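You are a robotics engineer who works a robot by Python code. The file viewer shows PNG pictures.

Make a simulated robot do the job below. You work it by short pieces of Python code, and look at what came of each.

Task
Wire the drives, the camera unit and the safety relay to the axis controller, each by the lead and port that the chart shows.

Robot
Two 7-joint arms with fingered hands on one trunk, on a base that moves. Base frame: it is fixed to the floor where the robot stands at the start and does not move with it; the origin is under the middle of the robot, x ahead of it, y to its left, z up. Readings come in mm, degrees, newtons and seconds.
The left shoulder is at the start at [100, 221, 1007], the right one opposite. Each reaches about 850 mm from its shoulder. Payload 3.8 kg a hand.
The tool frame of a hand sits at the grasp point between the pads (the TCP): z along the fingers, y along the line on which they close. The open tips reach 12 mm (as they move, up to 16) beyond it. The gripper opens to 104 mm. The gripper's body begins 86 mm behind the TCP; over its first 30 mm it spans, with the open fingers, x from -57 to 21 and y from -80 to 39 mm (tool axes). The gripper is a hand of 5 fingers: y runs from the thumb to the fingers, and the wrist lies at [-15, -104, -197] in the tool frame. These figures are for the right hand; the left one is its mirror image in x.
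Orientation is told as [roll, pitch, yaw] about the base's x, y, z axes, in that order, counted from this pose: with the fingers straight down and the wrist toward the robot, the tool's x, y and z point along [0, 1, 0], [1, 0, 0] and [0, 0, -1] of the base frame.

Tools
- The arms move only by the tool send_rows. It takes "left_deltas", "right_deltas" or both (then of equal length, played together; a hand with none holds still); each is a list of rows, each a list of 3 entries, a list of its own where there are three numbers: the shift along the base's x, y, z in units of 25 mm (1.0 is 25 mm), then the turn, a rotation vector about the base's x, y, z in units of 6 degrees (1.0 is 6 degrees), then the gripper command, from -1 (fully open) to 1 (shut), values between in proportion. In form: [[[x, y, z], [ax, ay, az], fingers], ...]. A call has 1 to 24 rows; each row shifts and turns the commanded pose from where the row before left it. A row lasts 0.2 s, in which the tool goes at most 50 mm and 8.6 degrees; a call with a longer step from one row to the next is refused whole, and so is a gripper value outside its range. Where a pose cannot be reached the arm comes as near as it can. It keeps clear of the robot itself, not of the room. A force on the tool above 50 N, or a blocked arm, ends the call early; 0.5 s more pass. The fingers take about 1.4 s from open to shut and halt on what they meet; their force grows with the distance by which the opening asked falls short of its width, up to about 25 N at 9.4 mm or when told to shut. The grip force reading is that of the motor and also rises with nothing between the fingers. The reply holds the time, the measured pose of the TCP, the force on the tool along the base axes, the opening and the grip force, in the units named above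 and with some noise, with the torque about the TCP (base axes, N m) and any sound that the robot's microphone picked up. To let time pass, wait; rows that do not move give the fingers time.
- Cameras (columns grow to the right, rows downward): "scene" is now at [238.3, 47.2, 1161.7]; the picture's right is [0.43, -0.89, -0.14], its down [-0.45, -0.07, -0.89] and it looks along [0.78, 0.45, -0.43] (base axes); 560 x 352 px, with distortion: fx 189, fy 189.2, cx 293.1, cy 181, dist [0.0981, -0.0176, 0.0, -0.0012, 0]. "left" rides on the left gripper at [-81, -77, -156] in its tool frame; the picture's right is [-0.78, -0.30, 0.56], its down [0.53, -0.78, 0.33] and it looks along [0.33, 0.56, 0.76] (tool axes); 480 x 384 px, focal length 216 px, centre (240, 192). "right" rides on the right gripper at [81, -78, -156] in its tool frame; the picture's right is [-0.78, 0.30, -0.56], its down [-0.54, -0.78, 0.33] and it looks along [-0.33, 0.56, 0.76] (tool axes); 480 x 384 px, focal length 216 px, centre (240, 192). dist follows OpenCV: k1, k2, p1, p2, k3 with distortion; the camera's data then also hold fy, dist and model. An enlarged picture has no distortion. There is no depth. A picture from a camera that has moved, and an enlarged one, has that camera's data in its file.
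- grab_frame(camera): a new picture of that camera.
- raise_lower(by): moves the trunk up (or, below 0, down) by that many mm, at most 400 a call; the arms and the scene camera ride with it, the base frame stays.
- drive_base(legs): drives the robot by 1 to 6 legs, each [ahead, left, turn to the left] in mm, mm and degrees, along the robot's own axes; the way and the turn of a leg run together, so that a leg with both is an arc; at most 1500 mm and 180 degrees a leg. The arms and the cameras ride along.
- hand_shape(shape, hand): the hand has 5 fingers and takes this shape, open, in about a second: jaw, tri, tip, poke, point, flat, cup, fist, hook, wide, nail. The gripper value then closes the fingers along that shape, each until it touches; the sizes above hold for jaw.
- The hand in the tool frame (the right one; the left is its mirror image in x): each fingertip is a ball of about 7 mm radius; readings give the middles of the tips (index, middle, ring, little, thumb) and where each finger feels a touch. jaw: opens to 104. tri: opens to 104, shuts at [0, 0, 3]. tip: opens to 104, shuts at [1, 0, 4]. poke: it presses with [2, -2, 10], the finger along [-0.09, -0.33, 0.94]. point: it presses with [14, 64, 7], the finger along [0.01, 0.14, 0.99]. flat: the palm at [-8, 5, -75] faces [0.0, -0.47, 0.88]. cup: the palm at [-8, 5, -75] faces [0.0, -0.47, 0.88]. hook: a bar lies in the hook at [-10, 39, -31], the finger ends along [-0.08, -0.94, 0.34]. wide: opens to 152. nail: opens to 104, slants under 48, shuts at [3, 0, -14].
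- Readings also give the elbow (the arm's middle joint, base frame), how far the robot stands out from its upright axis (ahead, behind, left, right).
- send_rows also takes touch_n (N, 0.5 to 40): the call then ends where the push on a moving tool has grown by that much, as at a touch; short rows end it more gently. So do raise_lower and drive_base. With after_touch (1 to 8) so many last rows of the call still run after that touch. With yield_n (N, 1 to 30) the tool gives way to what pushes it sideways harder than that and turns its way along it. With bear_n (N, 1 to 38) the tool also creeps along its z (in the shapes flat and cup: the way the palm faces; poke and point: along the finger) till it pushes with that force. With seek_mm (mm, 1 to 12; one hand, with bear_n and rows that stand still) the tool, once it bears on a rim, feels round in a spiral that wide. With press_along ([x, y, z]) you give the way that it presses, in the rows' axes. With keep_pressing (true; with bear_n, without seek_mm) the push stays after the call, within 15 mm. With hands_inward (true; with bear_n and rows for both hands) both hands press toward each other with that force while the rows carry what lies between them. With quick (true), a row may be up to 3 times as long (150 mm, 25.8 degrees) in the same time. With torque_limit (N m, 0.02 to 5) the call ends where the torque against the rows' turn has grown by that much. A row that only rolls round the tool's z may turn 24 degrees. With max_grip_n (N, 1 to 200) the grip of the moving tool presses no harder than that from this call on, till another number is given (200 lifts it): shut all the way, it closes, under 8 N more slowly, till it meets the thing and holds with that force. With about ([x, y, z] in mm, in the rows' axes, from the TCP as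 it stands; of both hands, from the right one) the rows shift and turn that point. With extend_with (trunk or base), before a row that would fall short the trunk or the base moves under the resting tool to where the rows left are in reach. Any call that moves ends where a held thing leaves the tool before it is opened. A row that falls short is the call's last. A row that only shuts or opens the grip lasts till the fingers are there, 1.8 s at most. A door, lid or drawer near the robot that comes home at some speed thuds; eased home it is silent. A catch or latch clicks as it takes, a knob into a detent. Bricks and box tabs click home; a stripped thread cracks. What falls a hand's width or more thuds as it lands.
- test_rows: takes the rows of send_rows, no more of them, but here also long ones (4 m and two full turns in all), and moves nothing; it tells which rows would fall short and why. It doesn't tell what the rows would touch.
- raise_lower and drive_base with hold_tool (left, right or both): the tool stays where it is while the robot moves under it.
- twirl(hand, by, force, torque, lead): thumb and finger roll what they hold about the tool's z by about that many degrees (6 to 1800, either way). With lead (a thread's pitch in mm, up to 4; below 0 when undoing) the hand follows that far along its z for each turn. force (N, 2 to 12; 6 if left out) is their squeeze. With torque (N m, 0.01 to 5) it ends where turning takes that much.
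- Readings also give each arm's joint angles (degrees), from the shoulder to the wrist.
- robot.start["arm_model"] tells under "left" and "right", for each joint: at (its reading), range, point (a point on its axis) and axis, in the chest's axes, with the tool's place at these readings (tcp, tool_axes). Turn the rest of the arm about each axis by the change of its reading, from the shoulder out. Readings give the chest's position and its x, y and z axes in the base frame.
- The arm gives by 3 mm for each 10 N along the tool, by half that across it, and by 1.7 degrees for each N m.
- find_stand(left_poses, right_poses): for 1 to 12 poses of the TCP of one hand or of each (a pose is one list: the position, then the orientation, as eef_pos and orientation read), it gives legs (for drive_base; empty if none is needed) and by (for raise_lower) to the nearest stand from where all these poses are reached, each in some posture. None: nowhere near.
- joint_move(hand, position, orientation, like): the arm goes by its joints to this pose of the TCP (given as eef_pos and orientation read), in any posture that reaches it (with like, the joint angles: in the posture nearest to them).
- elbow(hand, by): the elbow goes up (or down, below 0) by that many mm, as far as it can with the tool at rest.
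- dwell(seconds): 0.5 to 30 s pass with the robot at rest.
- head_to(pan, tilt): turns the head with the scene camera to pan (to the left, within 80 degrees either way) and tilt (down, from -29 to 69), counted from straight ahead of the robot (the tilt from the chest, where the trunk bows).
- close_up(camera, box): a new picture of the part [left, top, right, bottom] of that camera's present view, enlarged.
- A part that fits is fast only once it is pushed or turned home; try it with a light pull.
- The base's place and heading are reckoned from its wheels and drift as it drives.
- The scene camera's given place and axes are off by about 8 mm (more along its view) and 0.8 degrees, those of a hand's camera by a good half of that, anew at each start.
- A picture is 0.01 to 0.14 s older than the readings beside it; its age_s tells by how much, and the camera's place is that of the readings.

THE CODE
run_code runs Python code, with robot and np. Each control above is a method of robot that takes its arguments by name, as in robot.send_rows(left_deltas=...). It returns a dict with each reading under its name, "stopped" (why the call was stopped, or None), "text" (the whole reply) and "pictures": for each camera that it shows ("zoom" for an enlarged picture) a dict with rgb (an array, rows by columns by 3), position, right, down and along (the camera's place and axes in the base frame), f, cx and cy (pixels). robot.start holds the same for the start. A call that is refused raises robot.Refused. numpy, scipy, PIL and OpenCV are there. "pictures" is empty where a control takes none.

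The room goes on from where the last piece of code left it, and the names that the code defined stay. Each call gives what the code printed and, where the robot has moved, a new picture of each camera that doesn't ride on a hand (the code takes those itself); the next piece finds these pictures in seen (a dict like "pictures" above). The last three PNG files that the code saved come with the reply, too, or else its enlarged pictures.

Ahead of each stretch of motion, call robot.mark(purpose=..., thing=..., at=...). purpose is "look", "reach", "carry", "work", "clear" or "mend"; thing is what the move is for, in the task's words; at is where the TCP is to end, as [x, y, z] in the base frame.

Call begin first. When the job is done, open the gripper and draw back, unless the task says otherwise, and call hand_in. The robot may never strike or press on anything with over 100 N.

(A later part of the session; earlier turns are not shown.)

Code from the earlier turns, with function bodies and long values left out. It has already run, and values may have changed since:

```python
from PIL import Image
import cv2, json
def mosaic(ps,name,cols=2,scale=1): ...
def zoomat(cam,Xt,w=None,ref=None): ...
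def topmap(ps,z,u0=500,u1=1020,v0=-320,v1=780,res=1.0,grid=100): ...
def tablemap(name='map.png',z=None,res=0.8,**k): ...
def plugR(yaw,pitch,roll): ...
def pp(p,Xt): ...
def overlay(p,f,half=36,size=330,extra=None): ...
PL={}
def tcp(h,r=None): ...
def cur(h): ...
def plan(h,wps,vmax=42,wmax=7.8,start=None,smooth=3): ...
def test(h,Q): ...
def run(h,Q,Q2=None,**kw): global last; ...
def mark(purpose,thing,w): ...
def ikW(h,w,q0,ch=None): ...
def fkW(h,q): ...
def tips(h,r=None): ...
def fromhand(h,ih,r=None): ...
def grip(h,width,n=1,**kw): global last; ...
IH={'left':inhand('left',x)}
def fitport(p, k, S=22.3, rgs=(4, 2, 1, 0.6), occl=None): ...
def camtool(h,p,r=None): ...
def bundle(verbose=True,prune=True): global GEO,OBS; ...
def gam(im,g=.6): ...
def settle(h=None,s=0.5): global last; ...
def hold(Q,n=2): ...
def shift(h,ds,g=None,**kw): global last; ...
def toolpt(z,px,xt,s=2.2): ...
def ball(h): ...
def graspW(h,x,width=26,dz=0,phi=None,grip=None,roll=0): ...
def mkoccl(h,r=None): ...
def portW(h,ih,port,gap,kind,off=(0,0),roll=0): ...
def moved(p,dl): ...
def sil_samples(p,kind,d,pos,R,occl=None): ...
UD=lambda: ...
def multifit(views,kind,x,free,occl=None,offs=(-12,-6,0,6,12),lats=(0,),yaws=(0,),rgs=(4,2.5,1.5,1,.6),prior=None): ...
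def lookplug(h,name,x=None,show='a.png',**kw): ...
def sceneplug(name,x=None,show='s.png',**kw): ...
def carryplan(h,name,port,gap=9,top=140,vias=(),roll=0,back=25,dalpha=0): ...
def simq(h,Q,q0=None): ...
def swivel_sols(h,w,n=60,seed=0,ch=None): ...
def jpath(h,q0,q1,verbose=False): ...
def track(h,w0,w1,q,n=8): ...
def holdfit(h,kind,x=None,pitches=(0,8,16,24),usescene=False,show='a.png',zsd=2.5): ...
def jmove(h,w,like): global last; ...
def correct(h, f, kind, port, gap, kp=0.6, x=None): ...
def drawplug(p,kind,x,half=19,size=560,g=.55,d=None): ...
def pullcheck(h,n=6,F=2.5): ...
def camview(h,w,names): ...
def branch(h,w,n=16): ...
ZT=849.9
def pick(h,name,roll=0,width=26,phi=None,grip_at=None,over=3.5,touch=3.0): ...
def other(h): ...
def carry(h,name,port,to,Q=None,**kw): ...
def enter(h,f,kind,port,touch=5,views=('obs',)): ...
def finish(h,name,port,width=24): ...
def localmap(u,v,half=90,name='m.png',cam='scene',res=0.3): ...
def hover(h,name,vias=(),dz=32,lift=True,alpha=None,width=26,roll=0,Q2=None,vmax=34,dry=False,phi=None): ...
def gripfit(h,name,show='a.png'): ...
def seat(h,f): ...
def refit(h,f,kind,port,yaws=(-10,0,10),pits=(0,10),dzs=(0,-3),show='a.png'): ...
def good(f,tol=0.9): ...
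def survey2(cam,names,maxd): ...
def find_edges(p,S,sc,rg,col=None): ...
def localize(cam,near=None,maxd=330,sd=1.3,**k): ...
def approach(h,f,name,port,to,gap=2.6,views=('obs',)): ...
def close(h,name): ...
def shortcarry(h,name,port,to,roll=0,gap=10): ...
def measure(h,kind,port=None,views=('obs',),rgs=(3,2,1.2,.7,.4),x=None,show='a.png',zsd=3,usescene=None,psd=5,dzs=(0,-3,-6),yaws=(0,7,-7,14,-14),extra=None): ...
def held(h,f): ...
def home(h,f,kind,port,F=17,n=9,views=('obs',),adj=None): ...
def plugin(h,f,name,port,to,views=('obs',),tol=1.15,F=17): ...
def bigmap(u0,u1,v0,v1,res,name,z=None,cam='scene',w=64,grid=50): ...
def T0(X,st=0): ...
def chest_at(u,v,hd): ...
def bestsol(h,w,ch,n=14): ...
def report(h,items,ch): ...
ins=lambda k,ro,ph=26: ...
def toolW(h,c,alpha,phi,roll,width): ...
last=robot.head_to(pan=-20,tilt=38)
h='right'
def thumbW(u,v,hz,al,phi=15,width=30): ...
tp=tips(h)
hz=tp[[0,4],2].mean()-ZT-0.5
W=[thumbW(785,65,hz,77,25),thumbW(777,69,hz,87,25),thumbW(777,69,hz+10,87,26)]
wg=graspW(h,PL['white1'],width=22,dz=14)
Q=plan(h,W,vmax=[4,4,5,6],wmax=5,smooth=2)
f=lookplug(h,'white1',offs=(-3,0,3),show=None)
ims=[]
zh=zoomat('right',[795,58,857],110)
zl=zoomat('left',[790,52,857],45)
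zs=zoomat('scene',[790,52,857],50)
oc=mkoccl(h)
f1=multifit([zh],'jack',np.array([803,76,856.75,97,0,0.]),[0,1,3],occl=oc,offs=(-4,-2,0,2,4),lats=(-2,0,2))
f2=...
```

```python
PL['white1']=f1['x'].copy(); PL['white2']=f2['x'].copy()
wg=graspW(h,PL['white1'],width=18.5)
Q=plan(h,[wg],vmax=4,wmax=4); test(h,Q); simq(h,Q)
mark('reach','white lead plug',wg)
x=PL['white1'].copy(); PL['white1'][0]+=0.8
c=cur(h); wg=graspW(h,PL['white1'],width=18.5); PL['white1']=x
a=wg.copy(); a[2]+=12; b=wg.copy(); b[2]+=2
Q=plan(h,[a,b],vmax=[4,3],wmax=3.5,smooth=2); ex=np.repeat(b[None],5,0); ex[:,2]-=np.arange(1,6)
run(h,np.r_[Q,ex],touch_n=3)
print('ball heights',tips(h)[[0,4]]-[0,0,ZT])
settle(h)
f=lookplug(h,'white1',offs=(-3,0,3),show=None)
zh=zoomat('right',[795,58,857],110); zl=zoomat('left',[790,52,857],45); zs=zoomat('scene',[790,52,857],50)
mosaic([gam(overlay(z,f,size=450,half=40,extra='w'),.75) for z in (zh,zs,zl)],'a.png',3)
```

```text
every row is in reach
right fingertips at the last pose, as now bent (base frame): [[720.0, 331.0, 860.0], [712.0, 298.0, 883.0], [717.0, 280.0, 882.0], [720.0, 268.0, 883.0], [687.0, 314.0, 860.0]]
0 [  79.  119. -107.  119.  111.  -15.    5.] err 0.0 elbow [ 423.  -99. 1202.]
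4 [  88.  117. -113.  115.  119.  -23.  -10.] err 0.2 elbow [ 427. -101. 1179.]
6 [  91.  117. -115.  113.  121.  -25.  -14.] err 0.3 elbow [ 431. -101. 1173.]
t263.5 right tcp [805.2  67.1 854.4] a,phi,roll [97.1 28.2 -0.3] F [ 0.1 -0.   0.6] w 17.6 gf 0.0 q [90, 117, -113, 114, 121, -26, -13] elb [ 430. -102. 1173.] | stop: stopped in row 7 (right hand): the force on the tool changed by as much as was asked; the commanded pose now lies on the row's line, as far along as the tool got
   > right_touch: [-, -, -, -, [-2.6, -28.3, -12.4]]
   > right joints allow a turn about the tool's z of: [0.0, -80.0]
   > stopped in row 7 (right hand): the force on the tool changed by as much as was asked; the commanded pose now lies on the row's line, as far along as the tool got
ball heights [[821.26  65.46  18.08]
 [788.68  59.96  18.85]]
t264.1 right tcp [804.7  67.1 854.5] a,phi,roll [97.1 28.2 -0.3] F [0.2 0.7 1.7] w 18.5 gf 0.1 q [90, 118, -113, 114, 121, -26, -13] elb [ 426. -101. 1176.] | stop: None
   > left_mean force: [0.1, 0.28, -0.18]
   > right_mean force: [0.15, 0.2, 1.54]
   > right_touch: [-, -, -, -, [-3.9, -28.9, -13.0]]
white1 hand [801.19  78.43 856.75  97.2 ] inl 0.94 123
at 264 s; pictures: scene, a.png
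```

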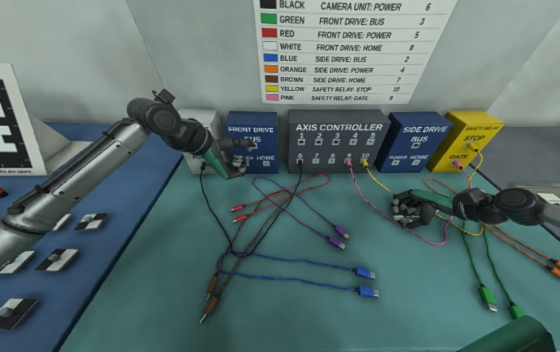

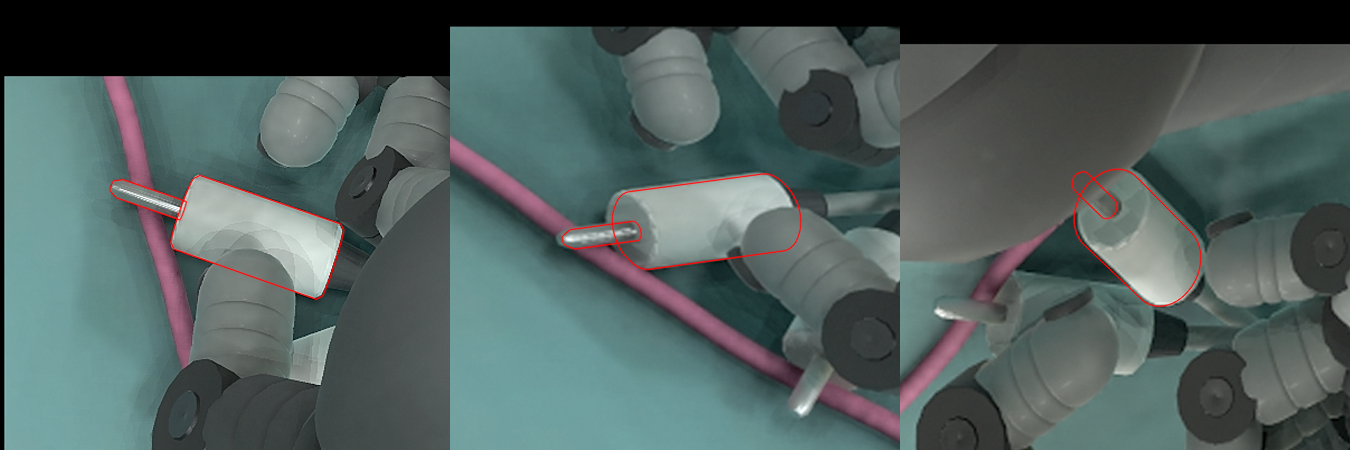

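```python
x=PL['white1']; print(x)
def gW(back,hz,width=24,lat=0):
    w=graspW(h,x,width=width,dz=hz-9.5,grip=back); w[0]+=lat; return w
W=[gW(14,22,22),gW(-1,21,24,1),gW(-1,14.7,24,1),gW(26,14.3,24,1),gW(17,15,24,1)]
Q=plan(h,W,vmax=[5,7,4,4.5,6],smooth=2); test(h,Q); print(len(Q))
mark('mend','white lead plug',W[-1])
run(h,hold(Q,3),touch_n=5)
print('ball heights',tips(h)[[0,4]]-[0,0,ZT])
f=lookplug(h,'white1',offs=(-4,0,4),yaws=(-6,0,6),show=None)
zh=zoomat('right',[790,55,857],130); zl=zoomat('left',[790,52,857],45); zs=zoomat('scene',[790,52,857],50)
mosaic([gam(overlay(z,f,size=450,half=50,extra='w'),.75) for z in (zh,zs,zl)],'a.png',3)
```

```text
[801.19  78.43 856.75  97.2    0.     0.  ]
every row is in reach
right fingertips at the last pose, as now bent (base frame): [[718.0, 329.0, 864.0], [712.0, 296.0, 889.0], [717.0, 279.0, 888.0], [722.0, 266.0, 888.0], [689.0, 313.0, 865.0]]
15
t267.7 right tcp [804.2  65.9 849.9] a,phi,roll [97.2 27.7 -0.1] F [ 0.6 -1.  -0.2] w 25.0 gf 0.1 q [89, 117, -113, 114, 121, -25, -13] elb [ 428.  -99. 1176.] | stop: None
   > left_mean force: [-0.12, 0.13, -0.26]
   > right_mean force: [-0.19, -0.09, 0.12]
   > right joints allow a turn about the tool's z of: [0.0, -80.0]
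ball heights [[823.75  64.91  13.56]
 [785.02  58.69  15.75]]
white1 hand [802.45  78.67 856.75  98.11] inl 0.98 137
at 268 s; pictures: scene, a.png
```

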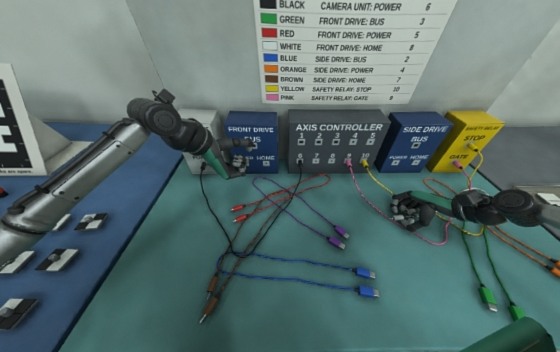

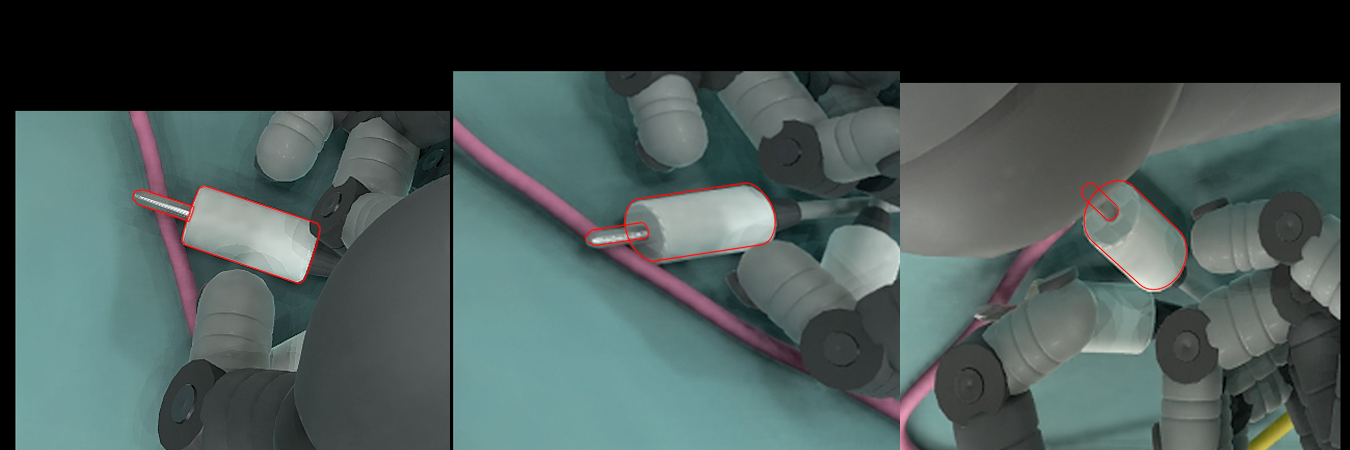

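```python
f2=multifit([zs,zl],'jack',np.array([775,46,856.75,145,0,0.]),[0,1,3],occl=mkoccl(h),offs=(-4,0,4),lats=(-4,0,4),yaws=(-8,0,8)); print(f2['x'],f2['inl'],f2['n']); PL['white2']=f2['x']
x=PL['white1']
mark('reach','white lead plug',graspW(h,x))
b=gW(15.5,11.5,20,0.5); ex=np.repeat(b[None],5,0); ex[:,2]-=np.arange(1,6)
Q=plan(h,[gW(15.5,14,20,0.5),b],vmax=3,smooth=2)
run(h,np.r_[Q,ex],touch_n=3)
tz=tips(h)[[0,4],2]-ZT; print(tz)
if tz.mean()<10.5: f=close(h,'white1')
```

```text
[773.88  44.92 856.75 147.83   0.     0.  ] 0.5764705882352941 85
t269.6 right tcp [803.3  68.1 847. ] a,phi,roll [98.1 28.1  0.5] F [ 0.5 -0.6  2.7] w 19.8 gf 0.0 q [90, 116, -114, 113, 122, -26, -15] elb [ 433.  -99. 1175.] | stop: stopped in row 7 (right hand): the force on the tool changed by as much as was asked; the commanded pose now lies on the row's line, as far along as the tool got
   > right_touch: [-, -, -, -, [-5.1, -40.0, -14.7]]
   > right joints allow a turn about the tool's z of: [0.0, -70.0]
   > stopped in row 7 (right hand): the force on the tool changed by as much as was asked; the commanded pose now lies on the row's line, as far along as the tool got
[10.01 12.22]
at 270 s; pictures: scene
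```

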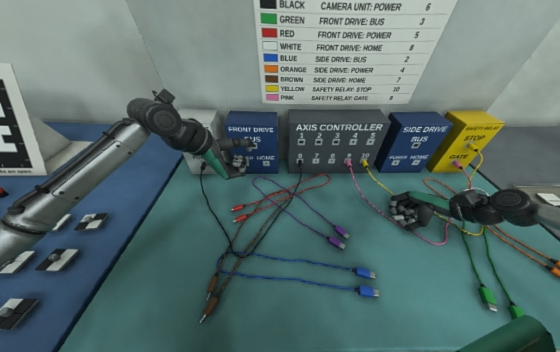

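```python
x=PL['white1'].copy(); x[3]=90.5; x[:3]=PL['white1'][:3]-plugR(*PL['white1'][3:])[:,0]*15.5+plugR(*x[3:])[:,0]*15.5
b=gW(15.5,11.3,20,0.5); ex=np.repeat(b[None],5,0); ex[:,2]-=np.arange(1,6)
Q=plan(h,[b],vmax=3,wmax=3,smooth=2)
run(h,np.r_[Q,ex],touch_n=3)
tz=tips(h)[[0,4],2]-ZT; print(tz)
if tz.mean()<10.5: f=close(h,'white1')
```

```text
t273.1 right tcp [805.6  68.6 844.8] a,phi,roll [90.6 28.3 -0.1] F [-0.5  0.9  2. ] w 19.5 gf 0.0 q [83, 117, -111, 117, 116, -17, -4] elb [ 429. -103. 1190.] | stop: stopped in row 9 (right hand): the force on the tool changed by as much as was asked; the commanded pose now lies on the row's line, as far along as the tool got
   > right_touch: [-, [-7.9, 1.0, -24.3], -, -, -]
   > right joints allow a turn about the tool's z of: [0.0, -80.0]
   > stopped in row 9 (right hand): the force on the tool changed by as much as was asked; the commanded pose now lies on the row's line, as far along as the tool got
[7.97 9.81]
t274.8 right tcp [805.6  69.  844.4] a,phi,roll [90.6 28.4 -0.2] F [-0.6 -0.9  3.5] w 6.5 gf 13.6 q [83, 117, -111, 117, 116, -17, -4] elb [ 429. -101. 1190.] | stop: None
   > left_mean force: [-0.05, -0.11, -0.02]
   > right_mean force: [-0.14, -0.61, 2.18]
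   > right_touch: [[5.5, 5.1, -11.2], -, -, -, [3.6, -9.1, -11.4]]
   > right joints allow a turn about the tool's z of: [0.0, -80.0]
t275.3 right tcp [806.4  69.5 845.6] a,phi,roll [90.6 28.4 -0.2] F [0.4 0.3 4.2] w 6.3 gf 13.9 q [83, 117, -111, 117, 116, -17, -3] elb [ 429. -101. 1190.] | stop: None
   > left_mean force: [-0.3, 0.07, 0.24]
   > right_mean force: [-0.73, -0.75, 3.76]
   > right_touch: [[9.8, 4.5, -10.1], -, -, -, [6.1, -8.3, -7.6]]
ball heights [12.19  9.27]
grip [800.01  80.65 857.38 108.1    1.45   0.  ] inl 0.95 109 in hand [15.46 -6.25 -5.06] yaw rel 17.5
at 275 s; pictures: scene, a.png
```

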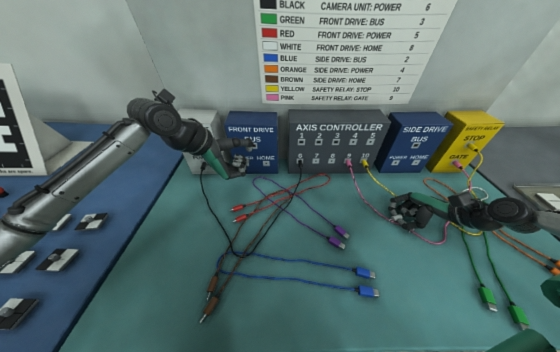

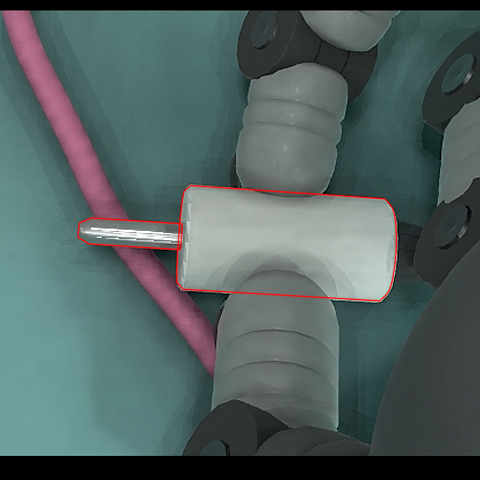

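```python
print(last['right_fingertips'], last['right_touch'] if 'right_touch' in last else None)
seat(h,f); print(cur(h)); print(tips(h))
print(portW(h,IH[h],'8',0,'jack',roll=16))
zh=zoomat('right',[790,55,857],150); zl=zoomat('left',[795,60,857],40); zs=zoomat('scene',[795,58,857],50)
mosaic([gam(overlay(z,f,size=450,half=50,extra='w'),.75) for z in (zh,zs,zl)],'a.png',3)
```

```text
[[10.2, 8.7, -13.2], [-9.0, -3.0, -57.7], [-25.0, -5.6, -64.5], [-37.2, -5.3, -69.8], [2.0, -14.2, -14.4]] [[9.8, 4.5, -10.1], None, None, None, [6.1, -8.3, -7.6]]
pinch behind front 12.8 axis off tips [ 0.34  0.21 -3.58]
[806.43  69.52 845.6   90.63  28.4   -0.2    0.  ]
[[815.04  72.31 862.09]
 [803.65  34.13 892.06]
 [801.25  16.8  890.43]
 [801.7    3.55 889.29]
 [792.24  64.28 859.17]]
[976.64 224.54 897.06 -18.04  22.23  14.27   0.  ]
at 275 s; pictures: a.png
```

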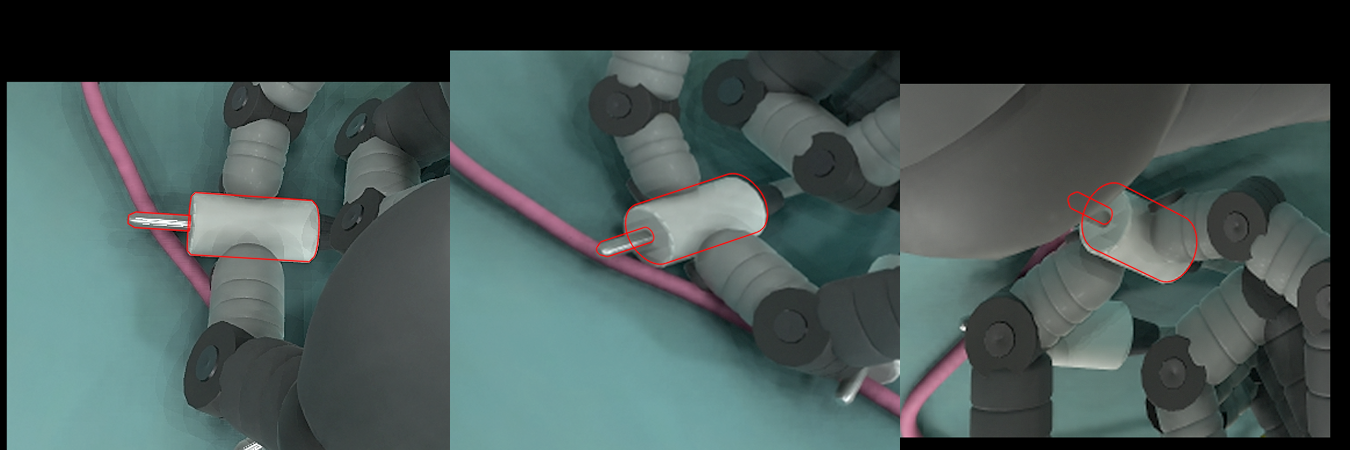

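```python
PL['white1']=np.r_[f['x'][:2],856.75,f['x'][3],0,0]; x=PL['white1']
mark('mend','white lead plug',graspW(h,x))
grip(h,21)
f=lookplug(h,'white1',offs=(-2,0,2),yaws=(-5,0),show=None); x=PL['white1']
b=gW(18,10.3,21); 
run(h,hold(plan(h,[b],vmax=2.5,wmax=3.5,smooth=2),3),touch_n=5)
f=lookplug(h,'white1',offs=(-2,0,2),yaws=(-5,0,5),show=None)
print(tips(h)[[0,4]]-[0,0,ZT], last['right_fingertips']); print(gW(16.5,9.5,21)-cur(h))
zh=zoomat('right',[790,55,857],150); zl=zoomat('left',[795,60,857],40); zs=zoomat('scene',[795,58,857],50)
mosaic([gam(overlay(z,f,size=450,half=50,extra='w'),.75) for z in (zh,zs,zl)],'a.png',3)
```

```text
t277.5 right tcp [806.6  69.6 845.7] a,phi,roll [90.7 28.4 -0.2] F [ 0.6 -0.7  0.4] w 23.4 gf 0.2 q [83, 117, -111, 117, 116, -17, -3] elb [ 429. -101. 1190.] | stop: None
   > left_mean force: [0.04, -0.03, 0.02]
   > right_mean force: [0.0, 0.36, 1.04]
   > right joints allow a turn about the tool's z of: [0.0, -80.0]
white1 hand [803.36  79.61 856.75  97.8 ] inl 0.99 144
t279.4 right tcp [804.5  67.  844.4] a,phi,roll [97.7 27.7  0.2] F [0.1 1.8 1.7] w 21.6 gf 0.1 q [90, 116, -115, 113, 122, -25, -16] elb [ 430. -100. 1172.] | stop: None
   > left_mean force: [0.22, 0.13, -0.31]
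   > right_mean force: [-0.22, 1.15, 1.8]
   > right_touch: [-, -, -, -, [-8.9, -40.0, -21.5]]
   > right joints allow a turn about the tool's z of: [0.0, -70.0]
white1 hand [802.07  78.91 856.75  99.25] inl 0.97 143
[[823.13  64.91   8.08]
 [787.43  59.57   7.84]] [[2.3, 18.1, -14.2], [-9.4, -4.0, -46.9], [-24.9, -7.3, -55.5], [-36.4, -7.6, -61.5], [1.7, -18.0, -14.1]]
[ 0.43  0.88  0.94  0.07  0.3  -0.2   0.  ]
at 280 s; pictures: scene, a.png
```

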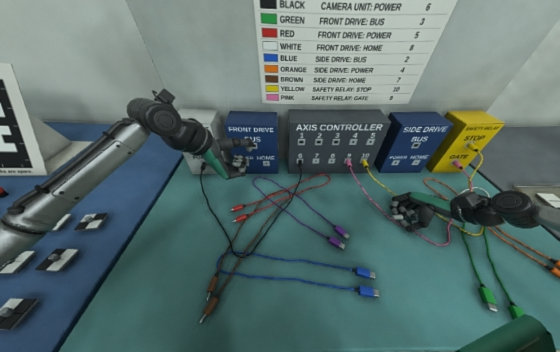

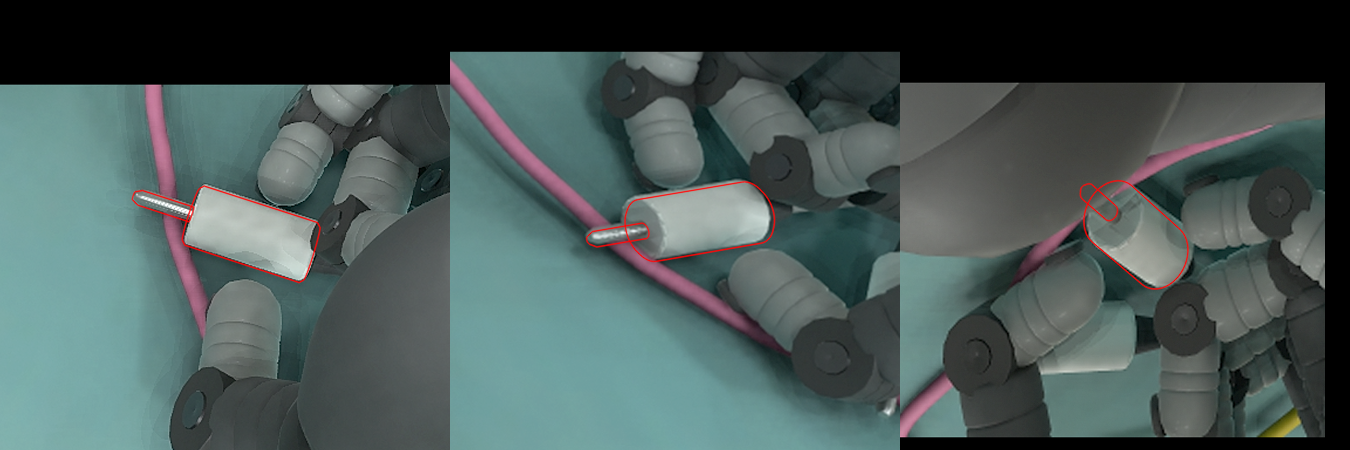

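```python
mark('reach','white lead plug',cur(h))
f=close(h,'white1'); seat(h,f); print(last['right_fingertips'])
Q=carryplan(h,'white1','8',roll=16,top=90); print(len(Q)); test(h,Q); simq(h,Q); print(Q[-1])
```

```text
t282.2 right tcp [804.5  63.9 844.3] a,phi,roll [97.9 27.6 -0.1] F [-0.4 -0.1  2.7] w 7.8 gf 13.2 q [91, 116, -115, 113, 123, -25, -16] elb [ 431. -101. 1173.] | stop: None
   > left_mean force: [-0.08, -0.31, -0.01]
   > right_mean force: [-0.66, -0.24, 3.43]
   > right_touch: [[2.1, 6.3, -13.0], -, -, -, [3.4, -8.5, -14.7]]
   > right joints allow a turn about the tool's z of: [0.0, -70.0]
t282.8 right tcp [804.5  63.9 844.3] a,phi,roll [97.9 27.6 -0.1] F [-1.3 -0.1  2.7] w 7.8 gf 13.0 q [91, 116, -115, 113, 123, -25, -16] elb [ 431. -101. 1173.] | stop: None
   > left_mean force: [0.76, 0.08, -0.01]
   > right_mean force: [-0.7, 0.45, 2.68]
   > right_touch: [[2.9, 5.3, -12.8], -, -, -, [2.8, -8.3, -15.8]]
ball heights [ 8.64 10.25]
grip [800.67  80.03 858.2   99.15   4.22   0.  ] inl 0.98 105 in hand [21.09 -1.49 -4.66] yaw rel 1.2
pinch behind front 21.4 axis off tips [ 0.43  0.27 -2.73]
[[2.2, 10.3, -14.9], [-8.0, -3.4, -59.2], [-25.2, -4.1, -66.0], [-37.4, -5.0, -70.7], [2.9, -13.3, -16.4]]
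22
every row is in reach
right fingertips at the last pose, as now bent (base frame): [[804.0, 514.0, 907.0], [777.0, 508.0, 946.0], [759.0, 504.0, 946.0], [746.0, 501.0, 946.0], [797.0, 535.0, 915.0]]
0 [  91.  116. -115.  112.  123.  -25.  -17.] err 0.1 elbow [ 431. -101. 1172.]
4 [  85.  118. -106.  117.  117.  -26.   -5.] err 0.3 elbow [ 424. -100. 1189.]
8 [ 67. 116. -81. 129.  68. -31.  73.] err 0.4 elbow [ 449.  -97. 1229.]
12 [ 72.  96. -78. 129.  49. -66. 120.] err 0.1 elbow [ 540.  -88. 1181.]
16 [ 75.  72. -75. 116.  50. -93. 148.] err 0.0 elbow [ 640.  -31. 1138.]
20 [ 74.  59. -76. 103.  50. -98. 160.] err 0.1 elbow [ 678.   14. 1116.]
21 [ 74.  59. -76. 102.  50. -97. 160.] err 0.0 elbow [ 679.   15. 1115.]
[962.96 226.4  896.34  -1.26  23.03  15.95   0.  ]
at 283 s; pictures: scene, a.png
```

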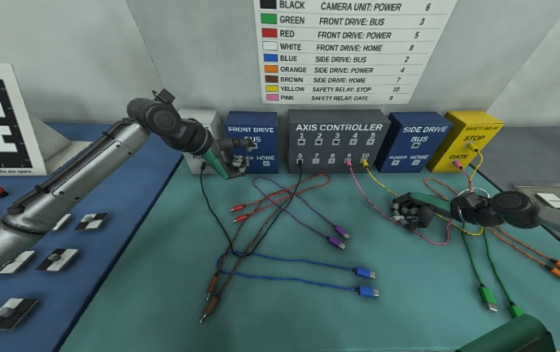

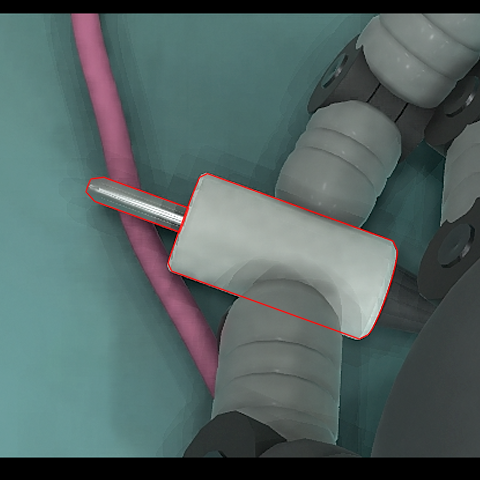

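```python
p,R=tcp(h)
zl=zoomat('left',p+R@[0,10,-35],70); zs=zoomat('scene',p+R@[0,10,-35],75)
def gridov(z,x=2):
    im=gam(z['rgb'].copy(),.7); im=np.ascontiguousarray(im)
    for y in range(-60,71,10):
        for zz in range(-70,1,10):
            a=pp(z,(p+R@[x,y,zz])[None])[0]
            cv2.circle(im,(int(a[0]),int(a[1])),2,(255,0,0) if (y%50==0 or zz%50==0) else (255,255,0),-1)
    return cv2.resize(im,(int(im.shape[1]*660/im.shape[0]),660))
a,b=gridov(zs),gridov(zl); Image.fromarray(np.concatenate([a,b],1)).save('a.png')
for ro in (0,8,16):
    w=portW(h,IH[h],'8',-13,'jack',roll=ro); print(ro,ikW(h,w,np.array([74,59,-76,102,50,-97,160.])))
```

```text
0 (array([  77.73,   48.56,  -82.01,   91.71,   40.95, -107.57,  155.2 ]), np.float64(0.27025894542707135))
8 (array([  76.6 ,   52.48,  -78.88,   94.2 ,   45.39, -102.15,  156.17]), np.float64(0.054735564935471145))
16 (array([ 75.14,  56.43, -75.92,  96.21,  50.04, -96.16, 156.68]), np.float64(0.02237061850468008))
at 283 s; pictures: a.png
```

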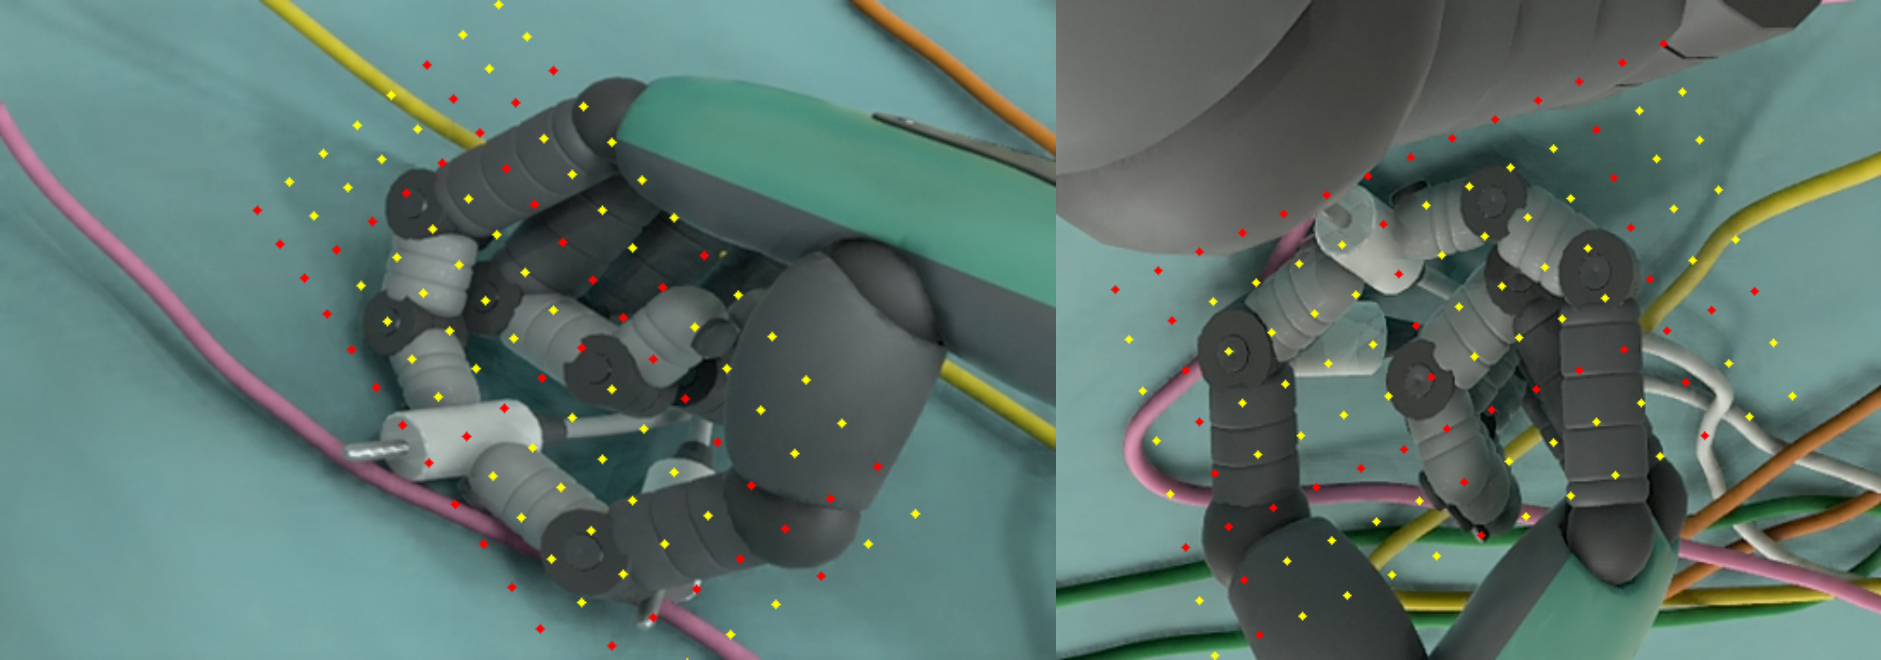

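```python
WHITE=True
Q=carryplan(h,'white1','8',roll=0,top=95,gap=12); simq(h,Q)
if carry(h,'white1','8','axis controller port 8',Q=Q):
    f=measure(h,'jack','8')
```

```text
0 [  91.  116. -115.  112.  123.  -25.  -17.] err 0.1 elbow [ 431. -101. 1172.]
4 [  86.  119. -106.  117.  117.  -26.   -5.] err 0.2 elbow [ 423. -100. 1189.]
8 [ 69. 118. -84. 132.  61. -28.  77.] err 0.1 elbow [ 437.  -96. 1230.]
12 [ 78.  96. -86. 134.  36. -70. 125.] err 0.1 elbow [ 540.  -88. 1177.]
16 [  79.   66.  -84.  116.   40. -104.  149.] err 0.0 elbow [ 662.  -10. 1136.]
20 [  78.   51.  -84.   99.   43. -110.  159.] err 0.1 elbow [ 701.   48. 1114.]
21 [  78.   51.  -84.   98.   43. -109.  159.] err 0.0 elbow [ 702.   50. 1113.]
t287.6 right tcp [960.3 225.5 895.2] a,phi,roll [-1.4 23.5 -0.1] F [-0.2  0.6  0.3] w 7.5 gf 12.6 q [78, 51, -84, 98, 43, -109, 160] elb [ 704.   51. 1112.] | stop: None
   > left_mean force: [0.07, -0.15, 0.24]
   > right_mean force: [0.19, -0.21, -0.18]
   > right_touch: [[3.5, 6.1, -13.9], -, -, -, [3.0, -7.8, -14.7]]
   > right joints allow a turn about the tool's z of: [20.0, -130.0]
right local shift [-0.55 -0.18 -0.17] ['8', '7', '3', '4'] res 0.04
left local shift [-0.21 -0.01 -1.16] ['8', '7', '3', '2', '4', '1'] res 0.07
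hand  [975.55 227.87 909.39   3.17   0.49   0.09] inl 0.94 71
all   [974.21 226.74 907.21   3.81   1.24   0.09] inl 0.91 193 sd [0.08 0.06 0.06 0.38 0.47]
TIP-PORT [-15.88   3.46  -1.47] front -29.35
pinch behind front 17.2 axis off tips [ 0.18 -1.86 -2.37]
at 288 s; pictures: scene, a.png
```

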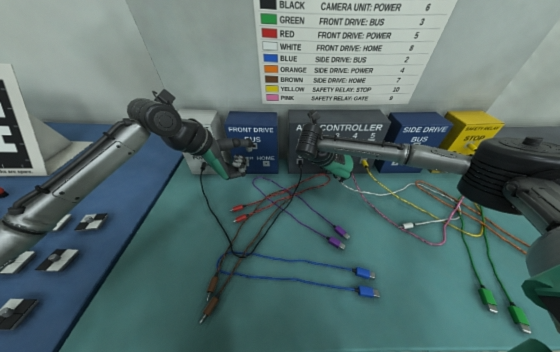

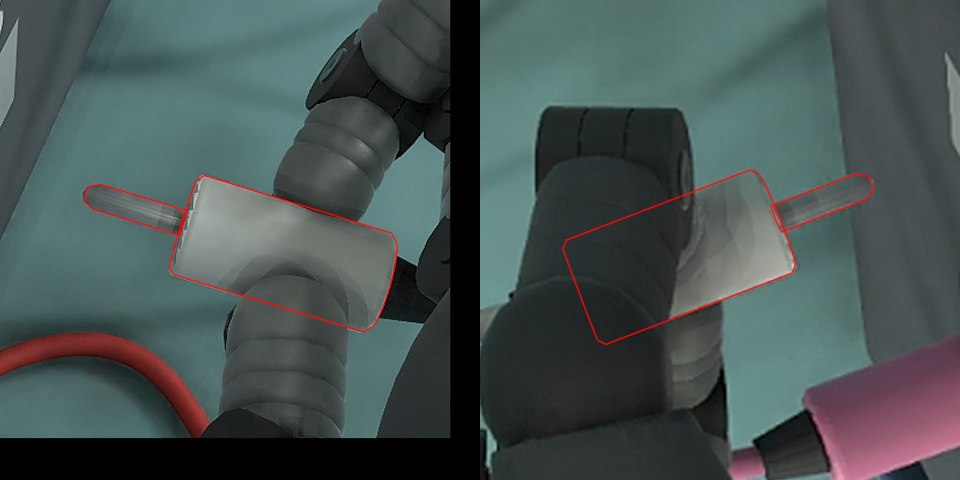

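```python
f=plugin(h,f,'white1','8','axis controller port 8')
print(f.get('done'))
if f.get('done'): finish(h,'white1','8'); tablemap()
```

```text
step [13.14 -1.63  2.07 -3.81 -1.24 -0.11  0.  ]
t289.7 right tcp [973.2 222.7 897.7] a,phi,roll [-5.3 22.1 -0.2] F [-1.2  0.6  0.6] w 7.5 gf 13.4 q [79, 48, -83, 91, 44, -111, 159] elb [ 710.   68. 1114.] | stop: None
   > left_mean force: [-0.09, 0.11, 0.11]
   > right_mean force: [-0.09, -0.21, -0.18]
   > right_touch: [[3.1, 5.7, -14.1], -, -, -, [3.1, -7.8, -14.6]]
   > right joints allow a turn about the tool's z of: [20.0, -130.0]
right local shift [-0.08 -1.45 -1.23] ['8', '7', '3', '4'] res 0.04
left local shift [-0.37 -0.16 -1.15] ['8', '7', '3', '2', '4', '1'] res 0.07
hand  [987.07 225.64 910.6   -0.09  -0.31   0.11] inl 0.95 100
all   [987.06 225.39 910.03  -0.12  -0.22   0.11] inl 0.92 180 sd [0.06 0.06 0.06 0.32 0.41]
TIP-PORT [-2.52 -0.08 -0.06] front -16.02
pinch behind front 16.9 axis off tips [-0.01  0.62 -1.69]
t292.3 right tcp [981.8 223.7 897. ] a,phi,roll [-5.3 22.1 -0.2] F [0.1 0.3 0.4] w 6.7 gf 13.5 q [79, 47, -83, 89, 44, -110, 158] elb [ 710.   68. 1115.] | stop: stopped in row 10 (right hand): the force on the tool changed by as much as was asked; the commanded pose now lies on the row's line, as far along as the tool got
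   > right_touch: [[2.5, 5.3, -13.8], -, -, -, [3.0, -7.6, -13.9]]
   > right joints allow a turn about the tool's z of: [20.0, -130.0]
   > stopped in row 10 (right hand): the force on the tool changed by as much as was asked; the commanded pose now lies on the row's line, as far along as the tool got
hand went in by 6.0 mean F [-0.23  0.54 -0.07]
right local shift [ 0.54 -1.23 -0.44] ['7', '4'] res 0.07
left local shift [-0.24 -0.06 -1.19] ['8', '7', '3', '2', '4', '1'] res 0.07
hand  [994.44 225.37 909.67  -0.87  -0.2    0.11] inl 0.97 65
all   [994.43 225.18 909.24  -0.9   -0.13   0.11] inl 0.92 113 sd [0.06 0.08 0.09 0.39 0.61]
TIP-PORT [ 5.47 -0.26 -0.04] front -8.03
pinch behind front 15.1 axis off tips [-0.01 -0.59 -1.43]
t295.1 right tcp [990.5 222.8 896.9] a,phi,roll [-5.3 22.2 -0.3] F [-11.4  -1.1  -0.7] w 6.6 gf 24.7 q [79, 46, -83, 86, 44, -109, 156] elb [ 718.   77. 1112.] | stop: None
   > left_mean force: [-0.07, -0.01, -0.16]
   > right_mean force: [-9.26, -3.41, -0.17]
   > right_touch: [[3.8, 5.5, -14.2], -, -, -, [1.8, -7.8, -14.4]]
   > right joints allow a turn about the tool's z of: [20.0, -130.0]
   > heard: snap
right no port seen
left local shift [ 0.51  1.12 -0.18] ['7', '3', '2', '4', '1', '5'] res 0.13
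code20:73: RuntimeWarning: Mean of empty slice.
  return dict(x=x,d=d,inl=float((np.abs(e)<0.25).mean()),n=len(e),E=E,sd=np.sqrt(np.diag(np.linalg.inv(s.jac.T@s.jac))),kind=kind)
numpy/_core/_methods.py:144: RuntimeWarning: invalid value encountered in scalar divide
  ret = ret.dtype.type(ret / rcount)
hand  [1002.74  227.21  908.81    0.16   -0.      0.01] inl nan 0
all   [1003.1   224.02  909.03    1.49    0.9     0.01] inl 0.87 30 sd [0.47 2.11 1.16 3.34 2.23]
TIP-PORT [13.59  0.37  0.43] front 0.1
pinch behind front 15.5 axis off tips [ 0.09 -1.89 -2.66]
True
t297.2 right tcp [988.2 222.9 896.4] a,phi,roll [-5.1 22.  -0.2] F [ 1.5  1.5 -0.8] w 6.2 gf 24.6 q [79, 46, -83, 88, 44, -109, 156] elb [ 713.   71. 1114.] | stop: None
   > left_mean force: [-0.18, -0.01, 0.03]
   > right_mean force: [0.19, 0.18, -0.84]
   > right_touch: [[4.0, 4.9, -14.4], -, -, -, [5.1, -8.1, -14.1]]
   > right joints allow a turn about the tool's z of: [20.0, -130.0]
pull: hand moved -2.3, force 1.5
t298.7 right tcp [986.3 221.7 897.4] a,phi,roll [-5.3 21.9 -0.1] F [-0.   0.2 -0.3] w 25.1 gf 0.0 q [79, 46, -83, 88, 44, -110, 157] elb [ 713.   71. 1114.] | stop: None
   > left_mean force: [-0.01, 0.12, 0.07]
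   > right_mean force: [0.81, 0.62, -0.04]
   > right joints allow a turn about the tool's z of: [20.0, -130.0]
at 299 s; pictures: scene, a.png, map.png
```

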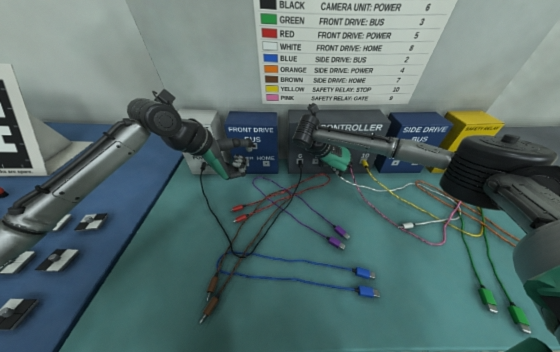

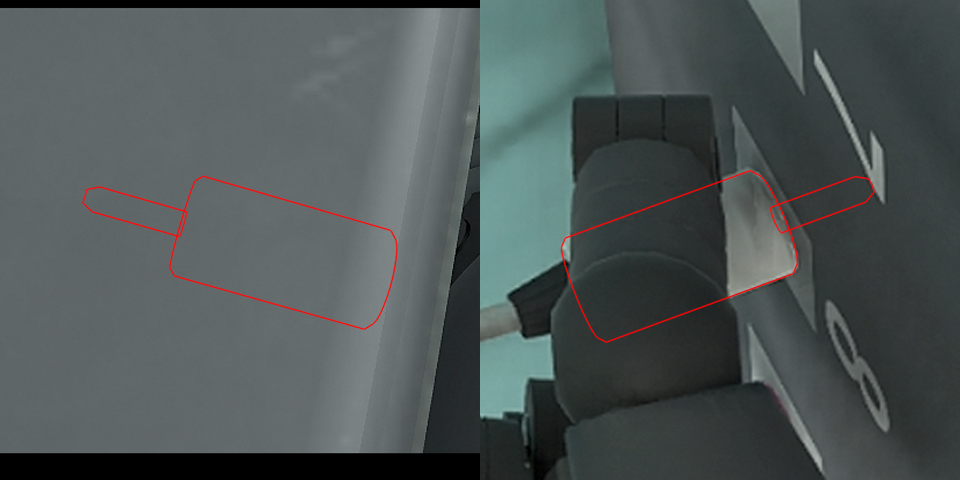

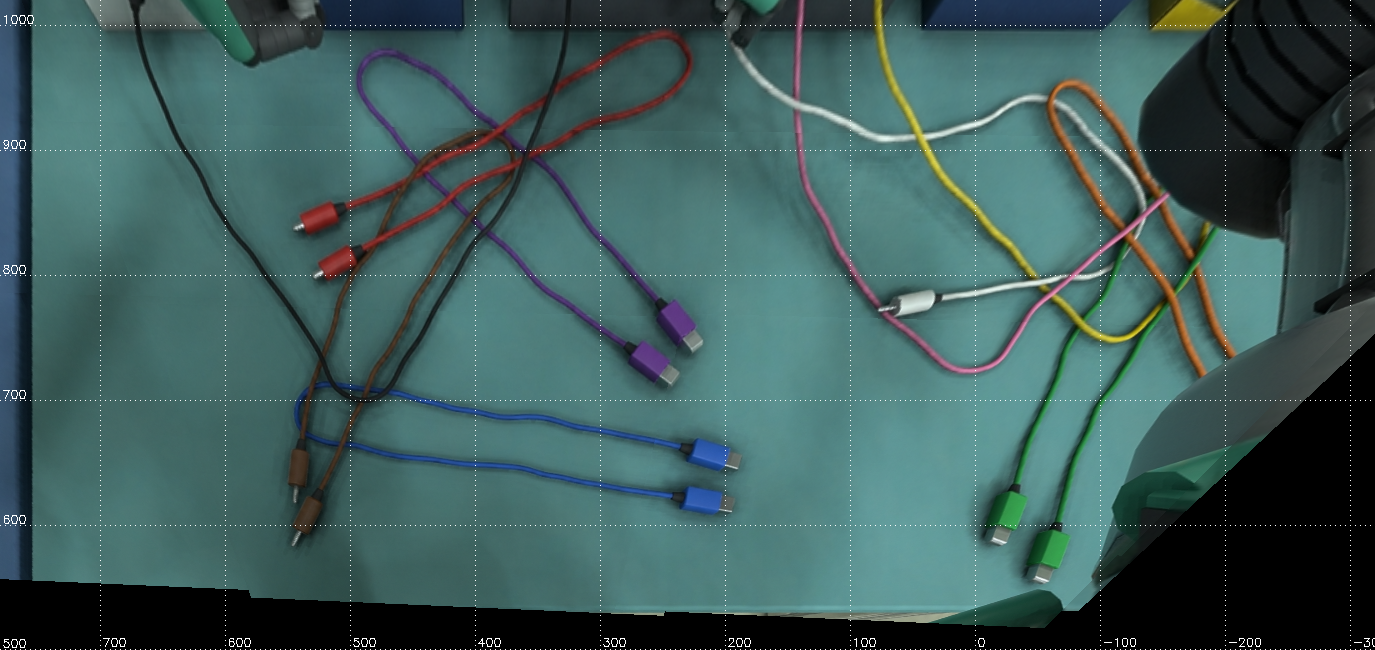

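```python
f=sceneplug('white2',(775,62,100),yaws=(-6,0,6))
cl=cur('left'); wl=np.array([890,690,1000,0,28,-72,26.]); QL=plan('left',[wl],vmax=22); test('left',QL); simq('left',QL)
hover(h,'white2',alpha=100,dry=True)
```

```text
white2 scene [775.12  64.99 856.75 100.97] inl 0.74 134
every row is in reach
left fingertips at the last pose, as now bent (base frame): [[579.0, 962.0, 986.0], [551.0, 968.0, 1016.0], [533.0, 961.0, 1019.0], [521.0, 957.0, 1020.0], [582.0, 950.0, 1025.0]]
0 [ 65.  20. -52.  91.  67. -76. 152.] err 0.0 elbow [ 538.  763. 1042.]
4 [ 63.  28. -48.  91.  73. -77. 145.] err 0.0 elbow [ 514.  794. 1043.]
8 [ 61.  36. -43.  88.  80. -79. 134.] err 0.0 elbow [ 485.  824. 1050.]
12 [ 61.  40. -40.  83.  84. -81. 125.] err 0.1 elbow [ 469.  839. 1058.]
every row is in reach
right fingertips at the last pose, as now bent (base frame): [[701.0, 310.0, 891.0], [693.0, 277.0, 916.0], [699.0, 259.0, 915.0], [705.0, 247.0, 916.0], [666.0, 290.0, 891.0]]
0 [  79.   46.  -82.   88.   44. -110.  157.] err 0.0 elbow [ 714.   71. 1112.]
4 [  80.   53.  -82.   98.   44. -111.  155.] err 0.0 elbow [ 702.   43. 1122.]
8 [ 78.  79. -85. 125.  36. -88. 138.] err 0.1 elbow [ 613.  -54. 1150.]
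12 [ 73. 107. -89. 134.  35. -48. 112.] err 0.2 elbow [ 487. -100. 1198.]
16 [ 15. 130. -60. 126.  72.  14.  69.] err 0.3 elbow [ 513.  -42. 1344.]
20 [  2. 130. -61. 117.  55.  34.  74.] err 0.2 elbow [ 552.  -30. 1342.]
21 [  2. 129. -61. 116.  55.  34.  74.] err 0.1 elbow [ 552.  -32. 1338.]
at 299 s; pictures: scene, s.png
```

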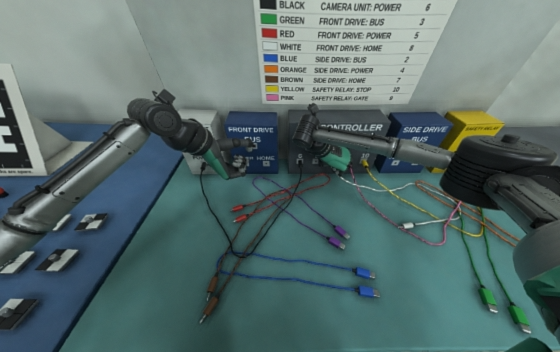

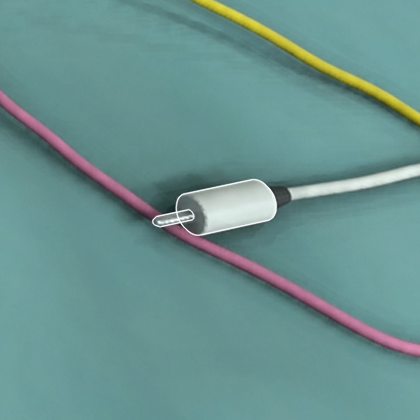

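```python
f=hover(h,'white2',alpha=100,Q2=QL,width=24)
```

```text
t304.0 right tcp [778.7  53.8 877. ] a,phi,roll [100.9  28.3  -0.3] F [-1.   1.1 -0.5] w 25.1 gf 0.2 q [-1, 130, -60, 116, 58, 36, 72] elb [ 558.  -27. 1337.] | stop: None
   > left_mean force: [0.05, 0.35, 0.09]
   > right_mean force: [0.27, 0.0, -0.37]
   > left joints allow a turn about the tool's z of: [80.0, -70.0]
   > right joints allow a turn about the tool's z of: [200.0, -320.0]
t304.0 left tcp [ 890.5  690.7 1000.3] a,phi,roll [ -0.5  28.4 -72. ] F [-0.6  0.2 -0.3] w 26.1 gf 0.1 q [61, 40, -40, 83, 84, -81, 125] elb [ 468.  839. 1057.] | stop: None
   > left_mean force: [0.05, 0.35, 0.09]
   > right_mean force: [0.27, 0.0, -0.37]
   > left joints allow a turn about the tool's z of: [80.0, -70.0]
   > right joints allow a turn about the tool's z of: [200.0, -320.0]
white2 hand [776.05  63.79 856.75 101.38] inl 0.96 118
at 304 s; pictures: scene, a.png
```

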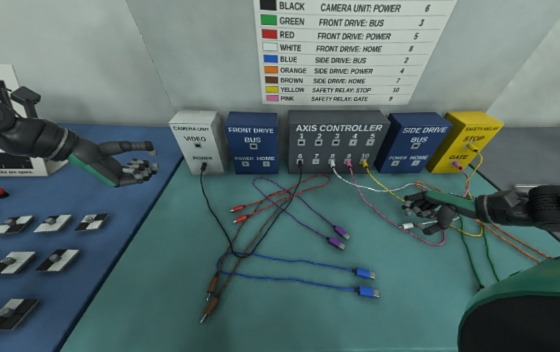

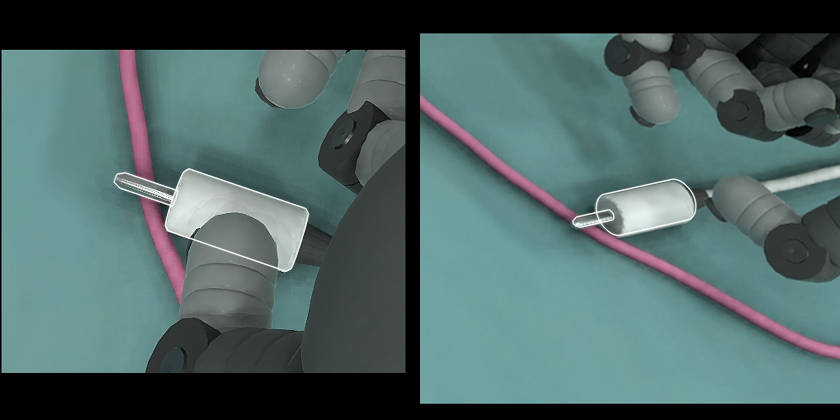

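```python
f=pick(h,'white2',width=20)
if 'x' in f and last['right_gripper_width']<14:
    seat(h,f); print(last['right_fingertips'])
    for ro in (15,):
        Q=carryplan(h,'white2','fHOME',roll=ro,top=100,gap=12,back=45); print(len(Q),Q[-1]); test(h,Q); simq(h,Q)
```

```text
t307.4 right tcp [778.4  51.3 846.5] a,phi,roll [101.4  28.3   0.3] F [ 0.4 -0.9  1.3] w 19.5 gf 0.1 q [-3, 124, -58, 112, 57, 34, 70] elb [ 564.  -45. 1312.] | stop: stopped in row 14 (right hand): the force on the tool changed by as much as was asked; the commanded pose now lies on the row's line, as far along as the tool got
   > right_touch: [-, [-12.2, 1.4, -23.7], -, -, -]
   > right joints allow a turn about the tool's z of: [170.0, -360.0]
   > stopped in row 14 (right hand): the force on the tool changed by as much as was asked; the commanded pose now lies on the row's line, as far along as the tool got
ball heights [ 9.73 11.06]
t309.7 right tcp [777.4  52.1 844.3] a,phi,roll [101.4  28.3   0.2] F [-0.9 -0.   3.3] w 7.6 gf 12.8 q [-3, 123, -58, 112, 57, 34, 70] elb [ 564.  -44. 1313.] | stop: None
   > left_mean force: [0.24, -0.2, 0.07]
   > right_mean force: [-0.11, -0.24, 3.66]
   > right_touch: [[3.1, 5.9, -11.8], -, -, -, [3.3, -7.7, -13.4]]
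   > right joints allow a turn about the tool's z of: [170.0, -360.0]
t310.2 right tcp [777.4  52.1 844.3] a,phi,roll [101.4  28.3   0.2] F [-0.6 -0.6  4.8] w 7.6 gf 13.4 q [-3, 123, -58, 112, 57, 34, 70] elb [ 564.  -43. 1308.] | stop: None
   > left_mean force: [0.19, 0.37, 0.07]
   > right_mean force: [-0.4, -0.35, 3.49]
   > right_touch: [[2.3, 6.1, -11.9], -, -, -, [3.0, -7.9, -14.9]]
ball heights [ 7.45 10.04]
grip [774.32  64.52 857.23 101.01   0.7    0.  ] inl 0.99 101 in hand [17.35 -0.63 -5.34] yaw rel -0.4
pinch behind front 17.1 axis off tips [ 0.53  0.12 -1.62]
[[2.9, 10.7, -13.3], [-7.8, -1.6, -57.9], [-24.3, -4.6, -66.7], [-36.5, -6.2, -70.6], [3.0, -13.3, -16.1]]
24 [964.61 451.61 886.28   0.43  27.71  15.     0.  ]
every row is in reach
right fingertips at the last pose, as now bent (base frame): [[735.0, 728.0, 896.0], [705.0, 720.0, 933.0], [687.0, 716.0, 932.0], [674.0, 715.0, 931.0], [727.0, 748.0, 904.0]]
0 [ -3. 123. -58. 112.  57.  34.  70.] err 0.0 elbow [ 565.  -43. 1311.]
4 [ -1. 130. -59. 117.  60.  32.  72.] err 0.0 elbow [ 557.  -27. 1340.]
8 [ 36. 126. -61. 134.  73. -10.  74.] err 0.4 elbow [ 467.  -65. 1316.]
12 [ 54.  86. -59. 137.  41. -73. 126.] err 0.1 elbow [ 580.  -72. 1156.]
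16 [  62.   42.  -62.  113.   32. -111.  150.] err 0.1 elbow [ 697.   84. 1056.]
20 [  72.   21.  -72.   83.   36. -110.  168.] err 0.0 elbow [ 726.  193. 1068.]
23 [  73.   18.  -73.   76.   35. -107.  167.] err 0.1 elbow [ 725.  207. 1069.]
at 310 s; pictures: scene, a.png
```

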